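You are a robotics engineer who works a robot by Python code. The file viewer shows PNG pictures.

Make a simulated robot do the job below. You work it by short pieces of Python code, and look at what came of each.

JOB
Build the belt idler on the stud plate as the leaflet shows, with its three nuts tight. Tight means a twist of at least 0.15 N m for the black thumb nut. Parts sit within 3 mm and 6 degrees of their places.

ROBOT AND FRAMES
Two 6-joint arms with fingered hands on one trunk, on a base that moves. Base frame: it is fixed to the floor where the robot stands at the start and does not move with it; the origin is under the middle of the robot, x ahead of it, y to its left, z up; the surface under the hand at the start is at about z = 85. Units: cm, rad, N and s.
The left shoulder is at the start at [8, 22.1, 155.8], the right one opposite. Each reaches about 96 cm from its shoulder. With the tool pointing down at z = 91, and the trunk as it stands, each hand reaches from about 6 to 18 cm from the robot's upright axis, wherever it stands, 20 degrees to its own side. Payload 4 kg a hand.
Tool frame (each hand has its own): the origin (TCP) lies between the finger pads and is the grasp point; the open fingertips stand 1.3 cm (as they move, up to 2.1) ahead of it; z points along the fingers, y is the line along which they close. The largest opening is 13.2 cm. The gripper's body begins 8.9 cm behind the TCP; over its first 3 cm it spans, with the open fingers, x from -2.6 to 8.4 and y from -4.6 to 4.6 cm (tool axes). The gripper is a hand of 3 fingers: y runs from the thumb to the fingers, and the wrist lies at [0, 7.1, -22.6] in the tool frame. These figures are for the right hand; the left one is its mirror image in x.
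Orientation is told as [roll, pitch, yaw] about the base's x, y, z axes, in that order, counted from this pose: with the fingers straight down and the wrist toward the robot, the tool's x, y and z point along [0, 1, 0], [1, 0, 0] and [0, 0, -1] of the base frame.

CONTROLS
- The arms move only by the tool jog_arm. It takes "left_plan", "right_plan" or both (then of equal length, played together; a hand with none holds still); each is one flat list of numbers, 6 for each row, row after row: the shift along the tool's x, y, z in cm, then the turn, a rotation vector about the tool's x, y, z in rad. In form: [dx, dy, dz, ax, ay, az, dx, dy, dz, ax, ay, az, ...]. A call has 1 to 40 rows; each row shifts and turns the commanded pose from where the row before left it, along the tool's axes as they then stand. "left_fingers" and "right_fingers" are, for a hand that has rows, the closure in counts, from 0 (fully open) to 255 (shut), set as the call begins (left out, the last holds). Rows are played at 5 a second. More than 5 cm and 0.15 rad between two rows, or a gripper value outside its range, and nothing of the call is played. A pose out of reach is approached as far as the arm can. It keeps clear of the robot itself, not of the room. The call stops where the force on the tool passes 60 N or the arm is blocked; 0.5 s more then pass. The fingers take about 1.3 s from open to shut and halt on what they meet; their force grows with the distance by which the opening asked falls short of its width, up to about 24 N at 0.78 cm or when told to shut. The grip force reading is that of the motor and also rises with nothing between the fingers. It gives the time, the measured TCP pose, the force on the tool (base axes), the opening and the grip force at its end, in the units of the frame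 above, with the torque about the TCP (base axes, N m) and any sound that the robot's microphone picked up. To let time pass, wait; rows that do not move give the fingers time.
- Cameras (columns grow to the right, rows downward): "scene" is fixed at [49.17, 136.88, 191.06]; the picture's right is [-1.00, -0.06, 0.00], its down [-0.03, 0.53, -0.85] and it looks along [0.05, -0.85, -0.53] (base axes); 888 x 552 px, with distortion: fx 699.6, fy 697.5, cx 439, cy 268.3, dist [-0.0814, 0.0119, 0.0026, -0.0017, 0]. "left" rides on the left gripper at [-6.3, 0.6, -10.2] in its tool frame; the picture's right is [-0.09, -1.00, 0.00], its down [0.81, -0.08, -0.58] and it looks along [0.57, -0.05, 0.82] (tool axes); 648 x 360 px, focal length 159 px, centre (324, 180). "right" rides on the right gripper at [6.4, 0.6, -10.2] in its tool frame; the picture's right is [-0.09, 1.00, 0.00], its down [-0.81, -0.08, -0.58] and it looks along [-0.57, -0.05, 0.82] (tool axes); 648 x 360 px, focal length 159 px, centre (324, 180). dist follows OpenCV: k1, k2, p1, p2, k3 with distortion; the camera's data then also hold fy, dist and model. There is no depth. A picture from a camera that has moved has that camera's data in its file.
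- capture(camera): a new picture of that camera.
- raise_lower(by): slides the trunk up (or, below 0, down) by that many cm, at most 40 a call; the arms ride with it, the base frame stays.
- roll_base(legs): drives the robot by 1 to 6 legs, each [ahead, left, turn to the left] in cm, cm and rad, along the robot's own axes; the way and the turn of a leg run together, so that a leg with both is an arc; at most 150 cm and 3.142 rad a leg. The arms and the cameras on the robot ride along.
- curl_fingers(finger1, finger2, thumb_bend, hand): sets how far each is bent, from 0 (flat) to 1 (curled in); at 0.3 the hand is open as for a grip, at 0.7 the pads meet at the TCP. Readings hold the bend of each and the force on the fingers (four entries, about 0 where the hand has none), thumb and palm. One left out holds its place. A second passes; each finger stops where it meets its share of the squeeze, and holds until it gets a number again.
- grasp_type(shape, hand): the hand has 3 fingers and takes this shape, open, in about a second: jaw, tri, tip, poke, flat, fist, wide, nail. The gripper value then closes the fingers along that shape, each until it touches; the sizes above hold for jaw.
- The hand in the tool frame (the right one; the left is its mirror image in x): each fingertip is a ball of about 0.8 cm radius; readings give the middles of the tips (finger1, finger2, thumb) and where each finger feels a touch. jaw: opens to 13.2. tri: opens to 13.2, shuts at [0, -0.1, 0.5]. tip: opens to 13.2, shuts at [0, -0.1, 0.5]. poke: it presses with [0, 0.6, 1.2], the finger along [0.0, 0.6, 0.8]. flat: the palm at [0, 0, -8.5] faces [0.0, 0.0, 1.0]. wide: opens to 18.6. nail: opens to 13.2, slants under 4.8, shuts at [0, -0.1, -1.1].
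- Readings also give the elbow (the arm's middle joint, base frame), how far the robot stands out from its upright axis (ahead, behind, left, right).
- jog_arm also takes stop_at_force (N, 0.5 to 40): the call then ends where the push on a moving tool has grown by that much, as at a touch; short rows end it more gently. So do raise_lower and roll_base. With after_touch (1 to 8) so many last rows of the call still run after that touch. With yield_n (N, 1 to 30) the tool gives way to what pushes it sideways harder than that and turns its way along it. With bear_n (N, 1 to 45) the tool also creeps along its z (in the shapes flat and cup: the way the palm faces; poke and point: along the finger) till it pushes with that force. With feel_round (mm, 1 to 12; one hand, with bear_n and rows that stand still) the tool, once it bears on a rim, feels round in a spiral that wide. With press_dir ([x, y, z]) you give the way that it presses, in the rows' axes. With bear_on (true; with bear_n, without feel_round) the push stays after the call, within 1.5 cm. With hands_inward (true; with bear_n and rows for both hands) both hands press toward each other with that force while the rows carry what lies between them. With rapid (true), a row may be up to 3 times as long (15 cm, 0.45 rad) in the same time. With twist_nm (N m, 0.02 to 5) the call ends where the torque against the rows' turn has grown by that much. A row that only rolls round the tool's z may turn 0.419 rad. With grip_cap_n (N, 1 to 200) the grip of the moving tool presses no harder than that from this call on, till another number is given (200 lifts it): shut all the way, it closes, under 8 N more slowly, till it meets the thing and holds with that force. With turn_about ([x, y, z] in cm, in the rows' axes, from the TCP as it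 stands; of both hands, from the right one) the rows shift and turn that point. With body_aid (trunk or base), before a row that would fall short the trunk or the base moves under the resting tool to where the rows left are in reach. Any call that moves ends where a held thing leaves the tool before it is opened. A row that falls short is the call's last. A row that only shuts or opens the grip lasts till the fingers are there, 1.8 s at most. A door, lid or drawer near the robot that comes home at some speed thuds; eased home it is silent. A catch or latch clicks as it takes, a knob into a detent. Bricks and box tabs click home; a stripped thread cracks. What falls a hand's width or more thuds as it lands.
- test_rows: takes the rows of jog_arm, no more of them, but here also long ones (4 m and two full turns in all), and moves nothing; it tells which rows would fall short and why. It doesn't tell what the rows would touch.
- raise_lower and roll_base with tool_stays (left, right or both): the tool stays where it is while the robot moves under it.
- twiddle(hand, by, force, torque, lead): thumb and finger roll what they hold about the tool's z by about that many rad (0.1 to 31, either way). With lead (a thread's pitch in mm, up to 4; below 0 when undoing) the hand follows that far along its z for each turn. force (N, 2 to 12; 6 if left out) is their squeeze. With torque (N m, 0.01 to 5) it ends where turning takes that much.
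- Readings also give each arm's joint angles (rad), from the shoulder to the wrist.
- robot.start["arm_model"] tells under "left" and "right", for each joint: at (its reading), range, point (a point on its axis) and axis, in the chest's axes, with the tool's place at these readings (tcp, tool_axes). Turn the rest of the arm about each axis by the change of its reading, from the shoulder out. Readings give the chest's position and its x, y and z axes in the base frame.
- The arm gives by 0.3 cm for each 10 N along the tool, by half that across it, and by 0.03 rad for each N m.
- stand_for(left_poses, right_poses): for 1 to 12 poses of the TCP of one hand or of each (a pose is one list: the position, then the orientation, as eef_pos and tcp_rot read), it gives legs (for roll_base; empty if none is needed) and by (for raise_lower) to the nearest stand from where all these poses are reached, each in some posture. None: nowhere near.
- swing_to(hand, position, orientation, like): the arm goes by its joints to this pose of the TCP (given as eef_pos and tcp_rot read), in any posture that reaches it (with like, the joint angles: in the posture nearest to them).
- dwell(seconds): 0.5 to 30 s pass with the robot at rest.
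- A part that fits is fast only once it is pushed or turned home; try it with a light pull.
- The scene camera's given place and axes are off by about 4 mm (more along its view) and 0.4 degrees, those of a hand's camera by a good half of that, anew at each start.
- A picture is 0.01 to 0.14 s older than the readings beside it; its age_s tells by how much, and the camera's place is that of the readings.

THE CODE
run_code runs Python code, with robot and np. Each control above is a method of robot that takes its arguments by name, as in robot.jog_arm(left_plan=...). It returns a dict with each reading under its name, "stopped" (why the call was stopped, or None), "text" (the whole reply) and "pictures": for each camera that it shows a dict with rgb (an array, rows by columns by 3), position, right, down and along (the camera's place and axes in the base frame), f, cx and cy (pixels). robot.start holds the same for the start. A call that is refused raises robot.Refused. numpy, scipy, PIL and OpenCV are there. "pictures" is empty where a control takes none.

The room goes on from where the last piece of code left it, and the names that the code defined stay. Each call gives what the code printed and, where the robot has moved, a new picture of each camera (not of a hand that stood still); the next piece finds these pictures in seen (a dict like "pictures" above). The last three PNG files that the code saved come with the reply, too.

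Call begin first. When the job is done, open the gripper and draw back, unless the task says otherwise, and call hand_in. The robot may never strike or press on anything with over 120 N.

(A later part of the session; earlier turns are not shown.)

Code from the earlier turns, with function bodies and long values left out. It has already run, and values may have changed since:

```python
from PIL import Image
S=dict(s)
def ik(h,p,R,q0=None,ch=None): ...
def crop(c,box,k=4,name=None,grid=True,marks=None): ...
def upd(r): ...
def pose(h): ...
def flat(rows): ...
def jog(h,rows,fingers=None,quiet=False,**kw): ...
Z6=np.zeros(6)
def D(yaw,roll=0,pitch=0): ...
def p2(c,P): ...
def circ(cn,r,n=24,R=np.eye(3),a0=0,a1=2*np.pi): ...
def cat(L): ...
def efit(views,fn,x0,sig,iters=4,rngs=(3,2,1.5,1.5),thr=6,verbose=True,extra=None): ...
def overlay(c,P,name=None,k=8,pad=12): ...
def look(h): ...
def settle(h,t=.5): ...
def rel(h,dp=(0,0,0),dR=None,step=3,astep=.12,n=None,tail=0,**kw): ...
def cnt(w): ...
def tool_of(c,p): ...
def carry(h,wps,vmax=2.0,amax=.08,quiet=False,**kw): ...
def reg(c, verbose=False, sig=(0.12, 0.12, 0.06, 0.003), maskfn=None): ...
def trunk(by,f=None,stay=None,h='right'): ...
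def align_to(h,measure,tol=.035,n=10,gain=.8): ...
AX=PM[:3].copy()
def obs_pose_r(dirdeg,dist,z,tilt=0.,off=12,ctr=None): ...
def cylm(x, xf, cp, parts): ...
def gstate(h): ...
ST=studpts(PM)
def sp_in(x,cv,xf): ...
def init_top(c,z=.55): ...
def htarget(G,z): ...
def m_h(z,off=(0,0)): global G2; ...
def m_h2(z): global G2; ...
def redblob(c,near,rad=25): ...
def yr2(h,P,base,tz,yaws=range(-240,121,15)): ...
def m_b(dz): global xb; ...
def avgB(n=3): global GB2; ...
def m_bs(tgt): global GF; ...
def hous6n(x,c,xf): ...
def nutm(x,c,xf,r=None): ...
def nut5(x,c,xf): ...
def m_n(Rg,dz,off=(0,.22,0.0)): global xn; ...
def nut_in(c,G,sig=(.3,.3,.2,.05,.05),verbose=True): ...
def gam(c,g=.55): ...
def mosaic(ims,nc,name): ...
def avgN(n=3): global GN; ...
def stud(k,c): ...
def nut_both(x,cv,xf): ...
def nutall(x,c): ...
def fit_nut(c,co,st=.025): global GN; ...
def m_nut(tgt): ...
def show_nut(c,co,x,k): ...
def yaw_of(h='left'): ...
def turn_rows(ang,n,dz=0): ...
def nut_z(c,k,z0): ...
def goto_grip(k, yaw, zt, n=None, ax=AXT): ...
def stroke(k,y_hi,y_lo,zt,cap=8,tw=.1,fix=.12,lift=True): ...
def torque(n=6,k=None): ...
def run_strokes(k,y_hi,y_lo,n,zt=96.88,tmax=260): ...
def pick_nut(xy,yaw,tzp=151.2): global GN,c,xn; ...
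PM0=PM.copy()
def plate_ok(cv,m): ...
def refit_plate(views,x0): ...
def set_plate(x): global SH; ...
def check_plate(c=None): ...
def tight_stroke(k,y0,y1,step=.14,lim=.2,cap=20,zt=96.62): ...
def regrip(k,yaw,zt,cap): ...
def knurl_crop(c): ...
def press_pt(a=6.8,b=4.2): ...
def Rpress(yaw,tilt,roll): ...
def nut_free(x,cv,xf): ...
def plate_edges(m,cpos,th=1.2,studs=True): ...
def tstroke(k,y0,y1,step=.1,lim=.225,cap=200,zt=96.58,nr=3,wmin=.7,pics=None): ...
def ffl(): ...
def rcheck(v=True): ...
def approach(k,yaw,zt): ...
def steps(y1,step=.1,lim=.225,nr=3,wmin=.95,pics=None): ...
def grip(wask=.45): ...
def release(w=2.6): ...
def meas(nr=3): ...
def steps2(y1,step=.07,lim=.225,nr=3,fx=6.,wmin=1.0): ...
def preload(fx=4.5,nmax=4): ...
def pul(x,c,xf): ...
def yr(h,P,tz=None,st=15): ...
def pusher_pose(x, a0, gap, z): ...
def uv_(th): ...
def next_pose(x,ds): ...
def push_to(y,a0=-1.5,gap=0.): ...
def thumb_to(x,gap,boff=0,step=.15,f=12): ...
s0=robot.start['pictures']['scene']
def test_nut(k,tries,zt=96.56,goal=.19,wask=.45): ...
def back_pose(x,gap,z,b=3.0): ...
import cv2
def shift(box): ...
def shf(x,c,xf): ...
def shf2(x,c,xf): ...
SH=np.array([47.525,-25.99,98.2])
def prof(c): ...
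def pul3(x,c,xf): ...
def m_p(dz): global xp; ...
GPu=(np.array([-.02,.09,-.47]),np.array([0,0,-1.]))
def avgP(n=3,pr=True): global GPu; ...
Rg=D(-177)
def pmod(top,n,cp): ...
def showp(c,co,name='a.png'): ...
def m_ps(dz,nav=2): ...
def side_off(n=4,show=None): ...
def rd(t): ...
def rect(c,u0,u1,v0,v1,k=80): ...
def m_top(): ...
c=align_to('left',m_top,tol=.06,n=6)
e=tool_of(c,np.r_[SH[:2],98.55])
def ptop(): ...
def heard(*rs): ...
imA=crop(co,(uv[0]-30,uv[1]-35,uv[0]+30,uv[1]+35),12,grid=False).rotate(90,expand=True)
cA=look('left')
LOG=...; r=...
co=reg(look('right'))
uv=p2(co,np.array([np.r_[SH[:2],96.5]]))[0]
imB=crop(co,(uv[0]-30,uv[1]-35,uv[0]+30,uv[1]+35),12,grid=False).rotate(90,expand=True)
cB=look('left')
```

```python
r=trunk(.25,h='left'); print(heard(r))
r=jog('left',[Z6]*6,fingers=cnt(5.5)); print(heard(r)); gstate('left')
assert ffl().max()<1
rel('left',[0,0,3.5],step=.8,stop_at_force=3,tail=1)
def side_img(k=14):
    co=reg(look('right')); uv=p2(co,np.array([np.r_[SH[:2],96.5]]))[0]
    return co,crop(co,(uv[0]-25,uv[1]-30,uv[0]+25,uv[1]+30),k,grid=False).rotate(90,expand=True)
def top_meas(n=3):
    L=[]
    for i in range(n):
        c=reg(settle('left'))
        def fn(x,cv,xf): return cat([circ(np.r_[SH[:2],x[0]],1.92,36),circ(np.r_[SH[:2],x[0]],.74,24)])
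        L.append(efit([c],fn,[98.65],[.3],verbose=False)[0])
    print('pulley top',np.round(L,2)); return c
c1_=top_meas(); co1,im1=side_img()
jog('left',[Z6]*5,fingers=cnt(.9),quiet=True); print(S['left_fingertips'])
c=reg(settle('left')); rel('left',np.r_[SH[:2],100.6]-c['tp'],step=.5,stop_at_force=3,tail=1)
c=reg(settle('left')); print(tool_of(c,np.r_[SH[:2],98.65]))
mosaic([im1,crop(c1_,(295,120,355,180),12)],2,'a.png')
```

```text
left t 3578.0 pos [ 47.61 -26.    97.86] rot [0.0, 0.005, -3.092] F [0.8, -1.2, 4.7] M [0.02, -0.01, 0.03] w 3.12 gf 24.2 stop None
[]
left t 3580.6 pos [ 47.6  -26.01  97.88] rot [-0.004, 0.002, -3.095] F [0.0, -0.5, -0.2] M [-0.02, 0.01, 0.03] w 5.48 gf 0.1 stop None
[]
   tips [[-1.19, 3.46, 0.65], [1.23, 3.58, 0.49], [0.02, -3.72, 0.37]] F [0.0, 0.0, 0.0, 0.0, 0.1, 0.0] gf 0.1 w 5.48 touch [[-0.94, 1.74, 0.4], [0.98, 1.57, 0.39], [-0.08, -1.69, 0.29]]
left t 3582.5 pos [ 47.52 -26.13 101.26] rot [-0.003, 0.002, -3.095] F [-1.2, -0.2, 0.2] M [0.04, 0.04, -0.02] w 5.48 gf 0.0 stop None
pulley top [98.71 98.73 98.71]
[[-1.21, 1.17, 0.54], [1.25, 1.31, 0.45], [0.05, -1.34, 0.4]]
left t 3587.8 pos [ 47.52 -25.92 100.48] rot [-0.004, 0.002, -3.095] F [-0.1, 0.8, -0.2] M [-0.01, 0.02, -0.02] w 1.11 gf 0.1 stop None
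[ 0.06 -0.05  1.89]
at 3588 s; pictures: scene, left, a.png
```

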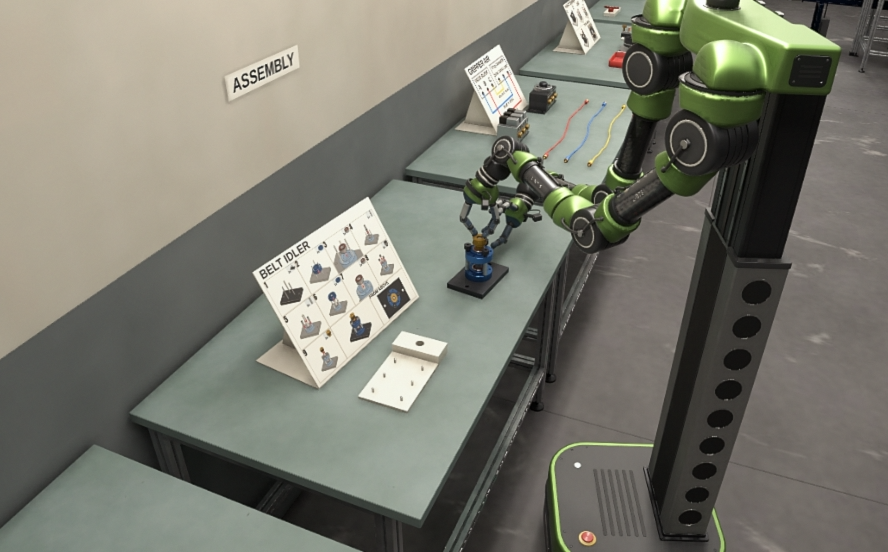

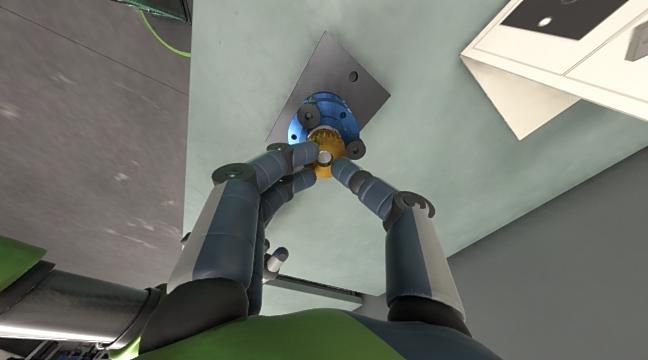

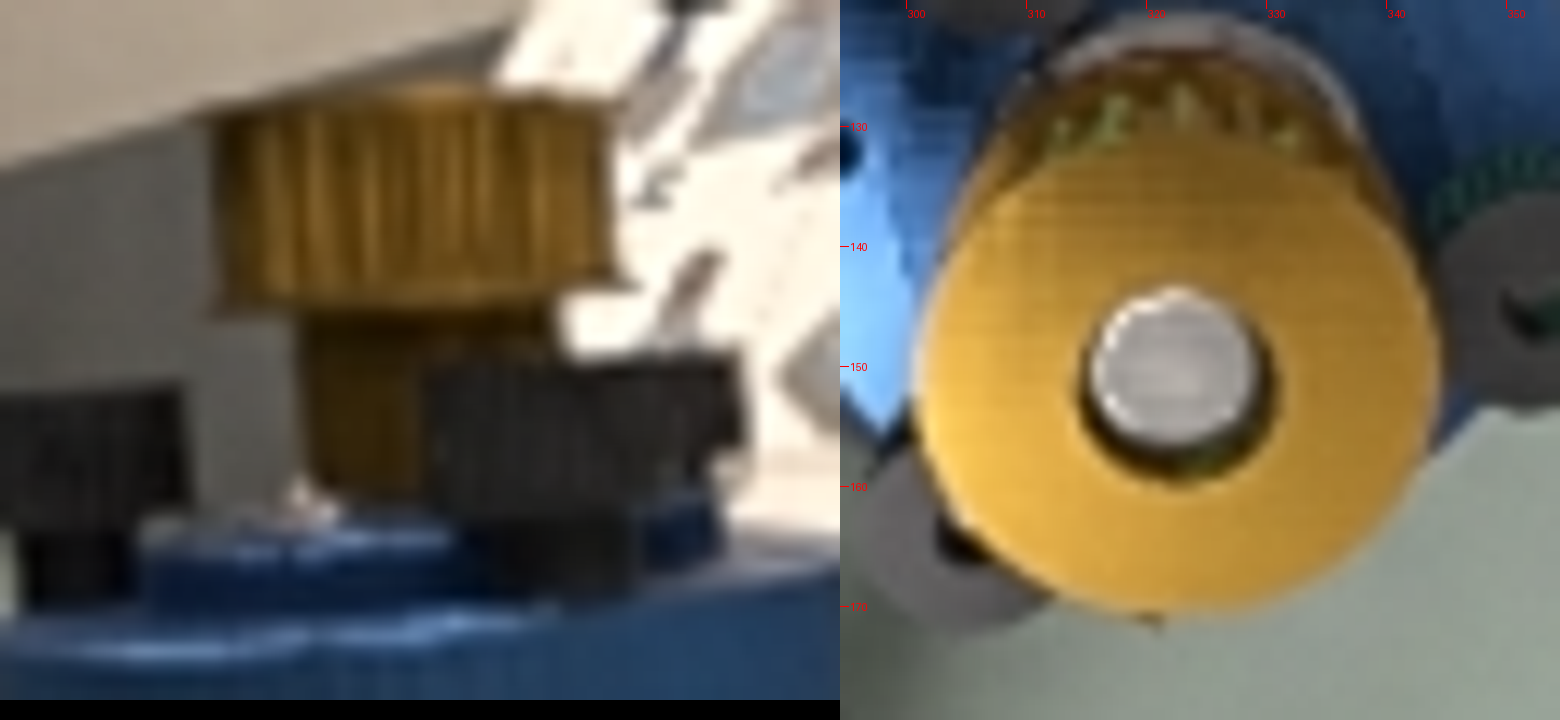

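```python
coA=look('right')
r=rel('left',[0,0,-1.2],step=.1,stop_at_force=3); print(heard(r)); gstate('left')
frames=[coA,look('right')]
for F_ in (8,15):
    r=jog('left',[Z6]*12,bear_n=F_); print(heard(r)); r2=upd(robot.dwell(seconds=1)); print(r2['left_mean force'],heard(r2)); gstate('left'); frames.append(look('right'))
r=rel('left',[0,0,1.5],step=.3,tail=1); print(heard(r))
upd(robot.dwell(seconds=1)); frames.append(look('right'))
co=reg(frames[0]); uv=p2(co,np.array([np.r_[SH[:2],96.5]]))[0]
mosaic([crop(f_,(uv[0]-25,uv[1]-30,uv[0]+30,uv[1]+30),9,grid=False).rotate(90,expand=True) for f_ in frames],3,'a.png')
def tshift(f0,f1,box):
    x0,y0,x1,y1=[int(round(b)) for b in box]; a=f0['rgb'].astype(np.float32); b=f1['rgb'].astype(np.float32); k=10
    A=cv2.resize(a[y0:y1,x0:x1],None,fx=k,fy=k,interpolation=cv2.INTER_CUBIC); B=cv2.resize(b[y0-4:y1+4,x0-4:x1+4],None,fx=k,fy=k,interpolation=cv2.INTER_CUBIC)
    m=cv2.matchTemplate(B,A,cv2.TM_CCOEFF_NORMED); j,i=np.unravel_index(m.argmax(),m.shape); return round(i/k-4,1),round(j/k-4,1)
up=p2(co,np.array([np.r_[SH[:2],97.3],np.r_[SH[:2],93.4]]))
for f_ in frames[1:]: print('pulley px',tshift(frames[0],f_,(up[0,0]-6,up[0,1]-17,up[0,0]+7,up[0,1]+8)),'housing px',tshift(frames[0],f_,(up[1,0]-14,up[1,1]-34,up[1,0]+12,up[1,1]+30)))
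```

```text
left t 3590.2 pos [ 47.58 -26.14 100.18] rot [-0.004, 0.002, -3.095] F [-0.6, 1.0, 0.0] M [0.04, 0.03, 0.0] w 0.77 gf 8.2 stop stopped in row 7 (left hand): the force on the tool changed by as much as was asked; the commanded pose now lies on the row's line, as far along as the tool got
[]
   tips [[-1.17, 0.79, 0.25], [1.24, 0.84, 0.27], [-0.02, -0.61, 0.1]] F [0.1, 0.1, 0.1, 0.0, 0.1, 0.1] gf 8.2 w 0.77 touch [[-0.94, 1.74, 0.4], [0.98, 1.57, 0.39], [-0.08, -1.69, 0.29]]
left t 3593.3 pos [ 47.48 -26.09 100.21] rot [-0.001, 0.005, -3.094] F [-1.8, 1.5, 7.2] M [0.04, -0.02, 0.03] w 1.04 gf 0.0 stop None
[]
[-1.95, 0.59, 8.12] []
   tips [[-1.16, 1.39, 0.6], [1.17, 1.28, 0.47], [0.02, -1.37, 0.51]] F [2.2, 0.0, 0.0, 0.0, 5.9, 0.1] gf 0.0 w 0.84 touch [[-1.05, 1.19, 1.5], None, [0.05, -1.61, 1.47]]
left t 3597.0 pos [ 47.54 -26.12 100.12] rot [-0.001, 0.009, -3.094] F [-0.7, 1.7, 14.4] M [0.09, -0.02, 0.04] w 0.85 gf 0.0 stop None
[]
[0.07, 1.7, 15.0] []
   tips [[-1.14, 1.28, 0.57], [1.21, 1.14, 0.5], [-0.04, -1.43, 0.35]] F [5.2, 1.9, 0.0, 0.0, 7.6, 0.1] gf 0.1 w 0.93 touch [[-1.22, 1.04, 1.46], [0.92, 1.08, 1.52], [-0.04, -1.49, 1.43]]
left t 3599.8 pos [ 47.57 -25.92 100.87] rot [-0.003, 0.001, -3.094] F [-0.1, 1.5, 0.1] M [-0.01, 0.01, -0.04] w 0.88 gf 0.0 stop None
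[]
pulley px (np.float64(0.1), np.float64(-0.3)) housing px (np.float64(0.1), np.float64(-0.4))
pulley px (np.float64(-0.2), np.float64(0.5)) housing px (np.float64(-0.2), np.float64(0.2))
pulley px (np.float64(-0.4), np.float64(0.9)) housing px (np.float64(-0.2), np.float64(0.6))
pulley px (np.float64(-0.1), np.float64(0.0)) housing px (np.float64(-0.1), np.float64(0.0))
at 3601 s; pictures: scene, left, a.png
```

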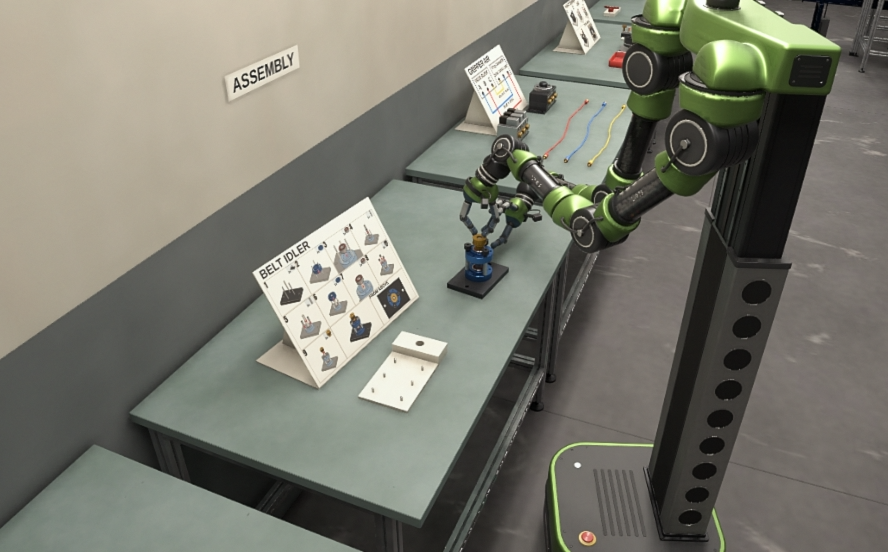

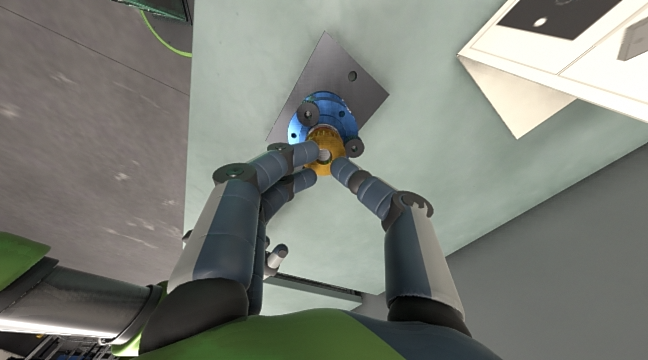

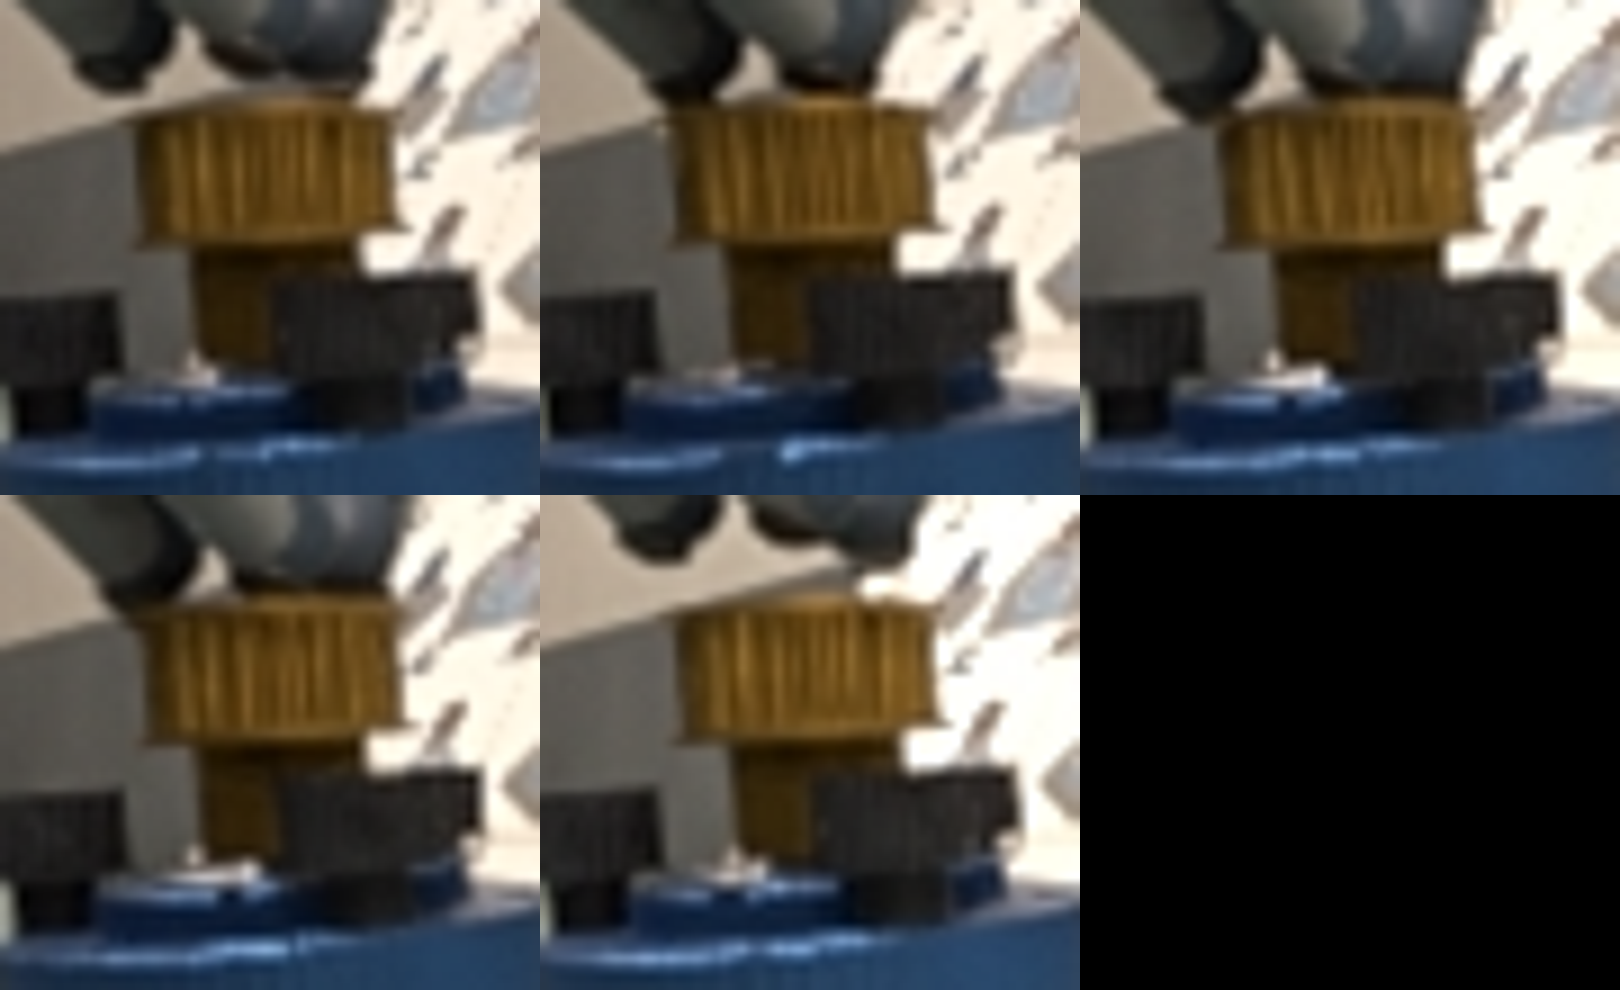

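```python
rel('left',[0,0,4],step=1,tail=1,quiet=True)
jog('left',[Z6]*6,fingers=cnt(9),quiet=True)
carry('left',[([48,-18,103],D(-175))],vmax=2.5,quiet=True); cF1=reg(settle('left'))
carry('left',[([47,-13,96],D(-175))],vmax=2.5,quiet=True); cF2=reg(settle('left'))
carry('left',[([47,-11,106],D(-175))],vmax=2.5,quiet=True)
p,R=obs_pose_r(212,21,97.5,ctr=AX); print(ik('right',p,R))
carry('right',[(p,R)],vmax=1.5,quiet=True); cF3=reg(settle('right'))
p,R=obs_pose_r(212,21,102.5,ctr=AX); carry('right',[(p,R)],vmax=1.5,quiet=True); cF4=reg(settle('right'))
def model(cp):
    A0=np.r_[AX[:2],0]; L=[]
    def near(z,r,ctr=A0): o=np.r_[ctr[:2],z,0,0]; return cylm(o,o,cp,[('near',0,0,r)])[0]
    for z,r in ((86.54,3.74),(88.39,3.74),(88.96,2.5),(89.2,1.72),(92.55,3.74),(94.4,3.74),(94.97,2.5),(95.22,1.72)): L.append(near(z,r))
    L+=[near(98.68,1.92,SH),near(95.38,1.18,SH)]+[near(96.4,1.,ST[k])[::2] for k in range(3)]
    return np.vstack(L)
mosaic([overlay(c,model(c['position']),k=7,pad=8).rotate(90,expand=True) for c in (cF3,cF4)],2,'a.png')
mosaic([overlay(c,model(c['position']),k=8,pad=8).rotate(180) for c in (cF1,cF2)],2,'b.png')
print(check_plate(cF1)-PM0[:4])
```

```text
(array([ 1.01, -0.12,  0.  ,  1.65,  0.85, -1.7 , -1.74]), np.float64(1.4507761250789066e-14), np.float64(0.30823970363615394))
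   plate check: shift [-0.01  0.01] turn deg -0.00 n 80
[-0.12  0.06  0.07  0.01]
at 3617 s; pictures: scene, right, left, a.png, b.png
```

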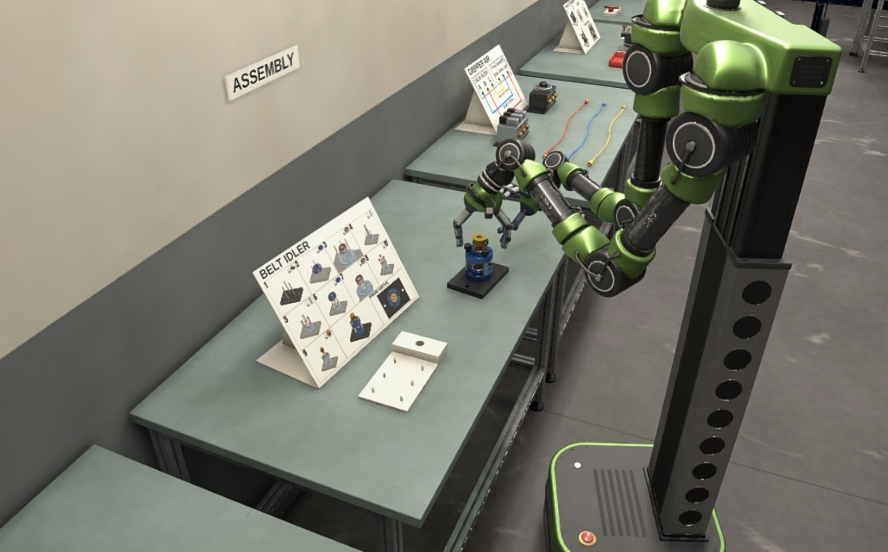

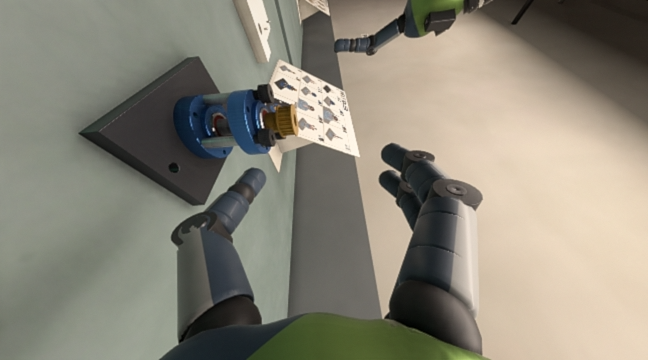

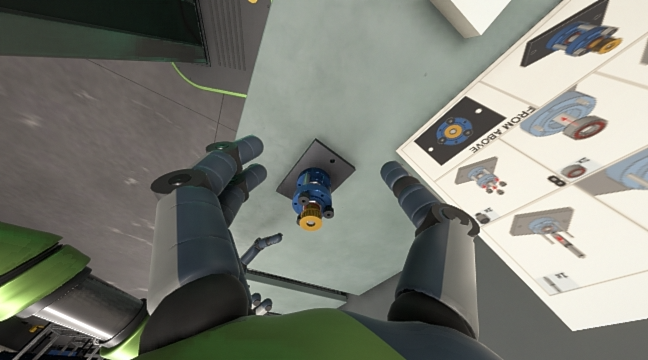

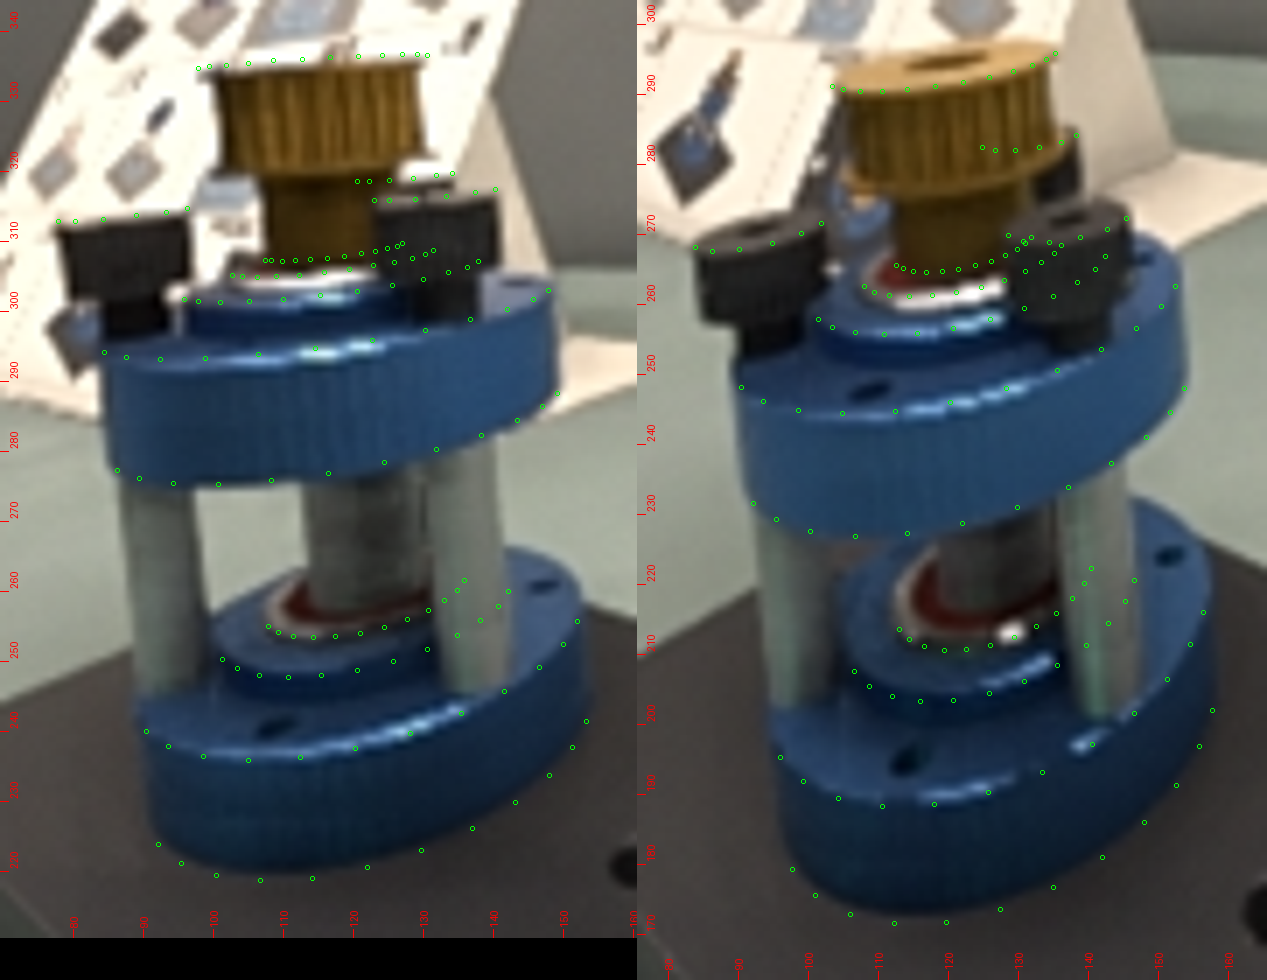

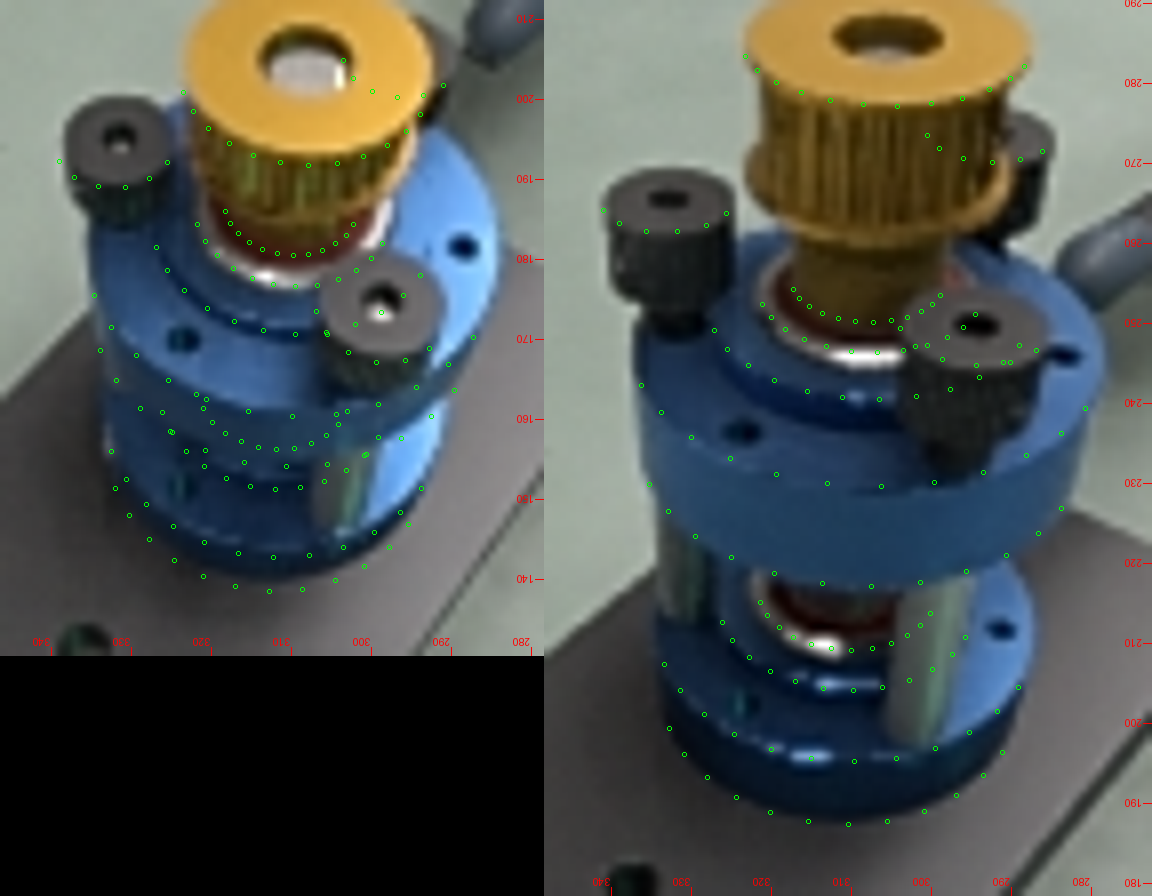

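```python
p,R=pose('right'); carry('right',[(p+[-3,-7,2],R)],vmax=2.5,quiet=True)
r=trunk(9,h='left')
carry('left',[([42,12,116],D(-170))],vmax=3,quiet=True)
r=upd(robot.jog_arm(left_plan=flat([Z6]*7),right_plan=flat([Z6]*7),left_fingers=0,right_fingers=0))
r=upd(robot.dwell(seconds=3)); print(r['left_eef_pos'],r['right_eef_pos'],r['left_gripper_width'],r['right_gripper_width'],r['left_mean force'],r['right_mean force'],heard(r))
sc=robot.capture(camera='scene')['pictures']['scene']
print('plate',shift((442,279,453,292)),shift((474,290,489,303)),'leaflet',shift((360,195,378,210)),shift((250,262,268,282)),'tray',shift((354,386,372,402)),shift((398,400,416,416)))
box=(240,170,580,430)
mosaic([Image.fromarray(x['rgb']).crop(box).resize((850,650),Image.BICUBIC) for x in (s0,sc)],2,'a.png')
```

```text
left t 3620.4 pos [ 47.11 -10.81 115.03] rot [-0.002, 0.002, -3.059] F [0.0, -0.3, 1.3] M [-0.03, 0.05, -0.02] w 9.09 gf 0.0 stop None
[41.77, 11.93, 116.14] [38.57, -41.63, 112.76] 13.19 13.14 [-0.05, 0.0, -0.12] [0.02, 0.09, 0.07] []
plate (np.float64(0.625), np.float64(0.125), 0.996) (np.float64(0.625), np.float64(0.0), 0.982) leaflet (np.float64(0.0), np.float64(0.0), 1.0) (np.float64(0.0), np.float64(0.0), 0.999) tray (np.float64(0.5), np.float64(0.0), 0.955) (np.float64(-0.125), np.float64(-0.5), 0.852)
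at 3628 s; pictures: scene, right, left, a.png
```

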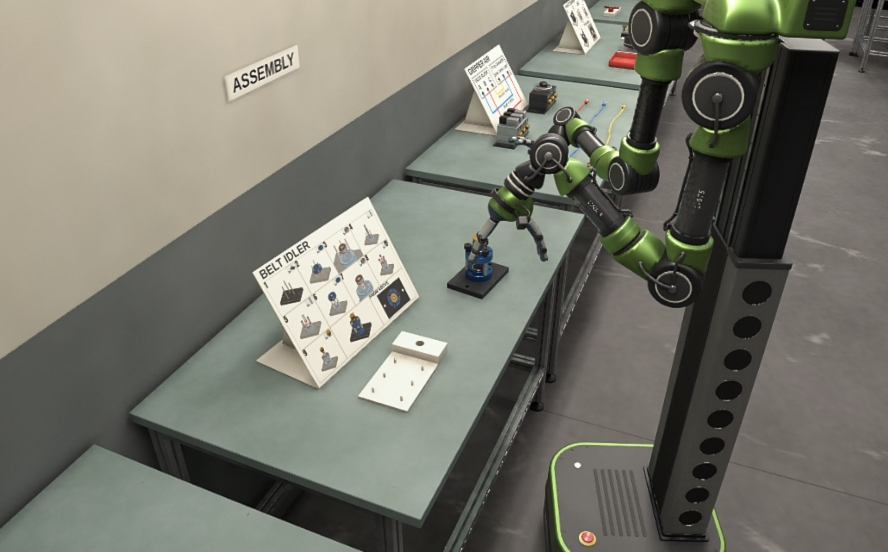

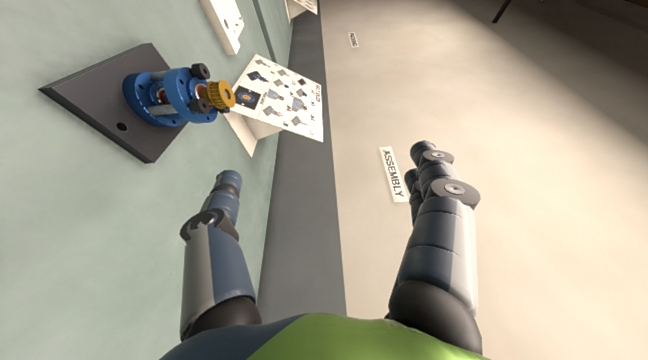

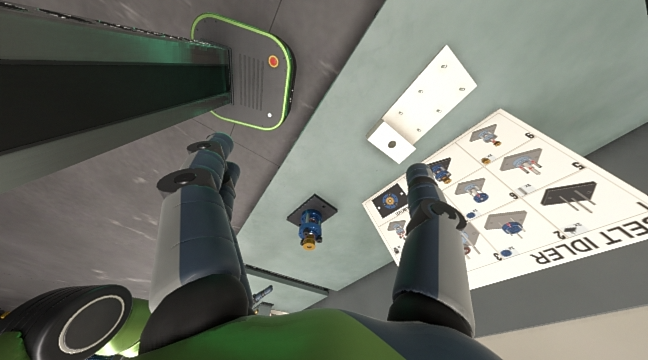

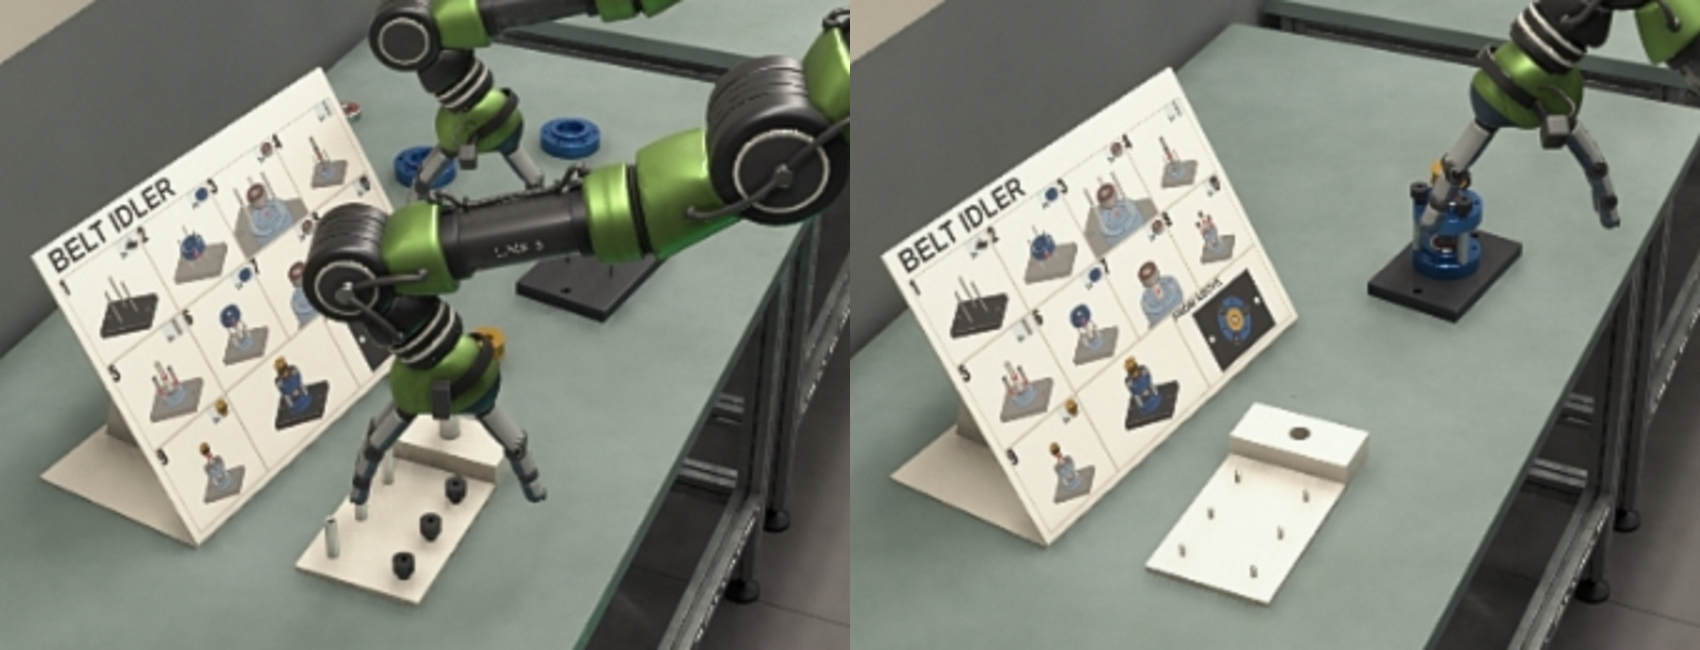

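Request:
hand_in()

```text
Handed in.
```

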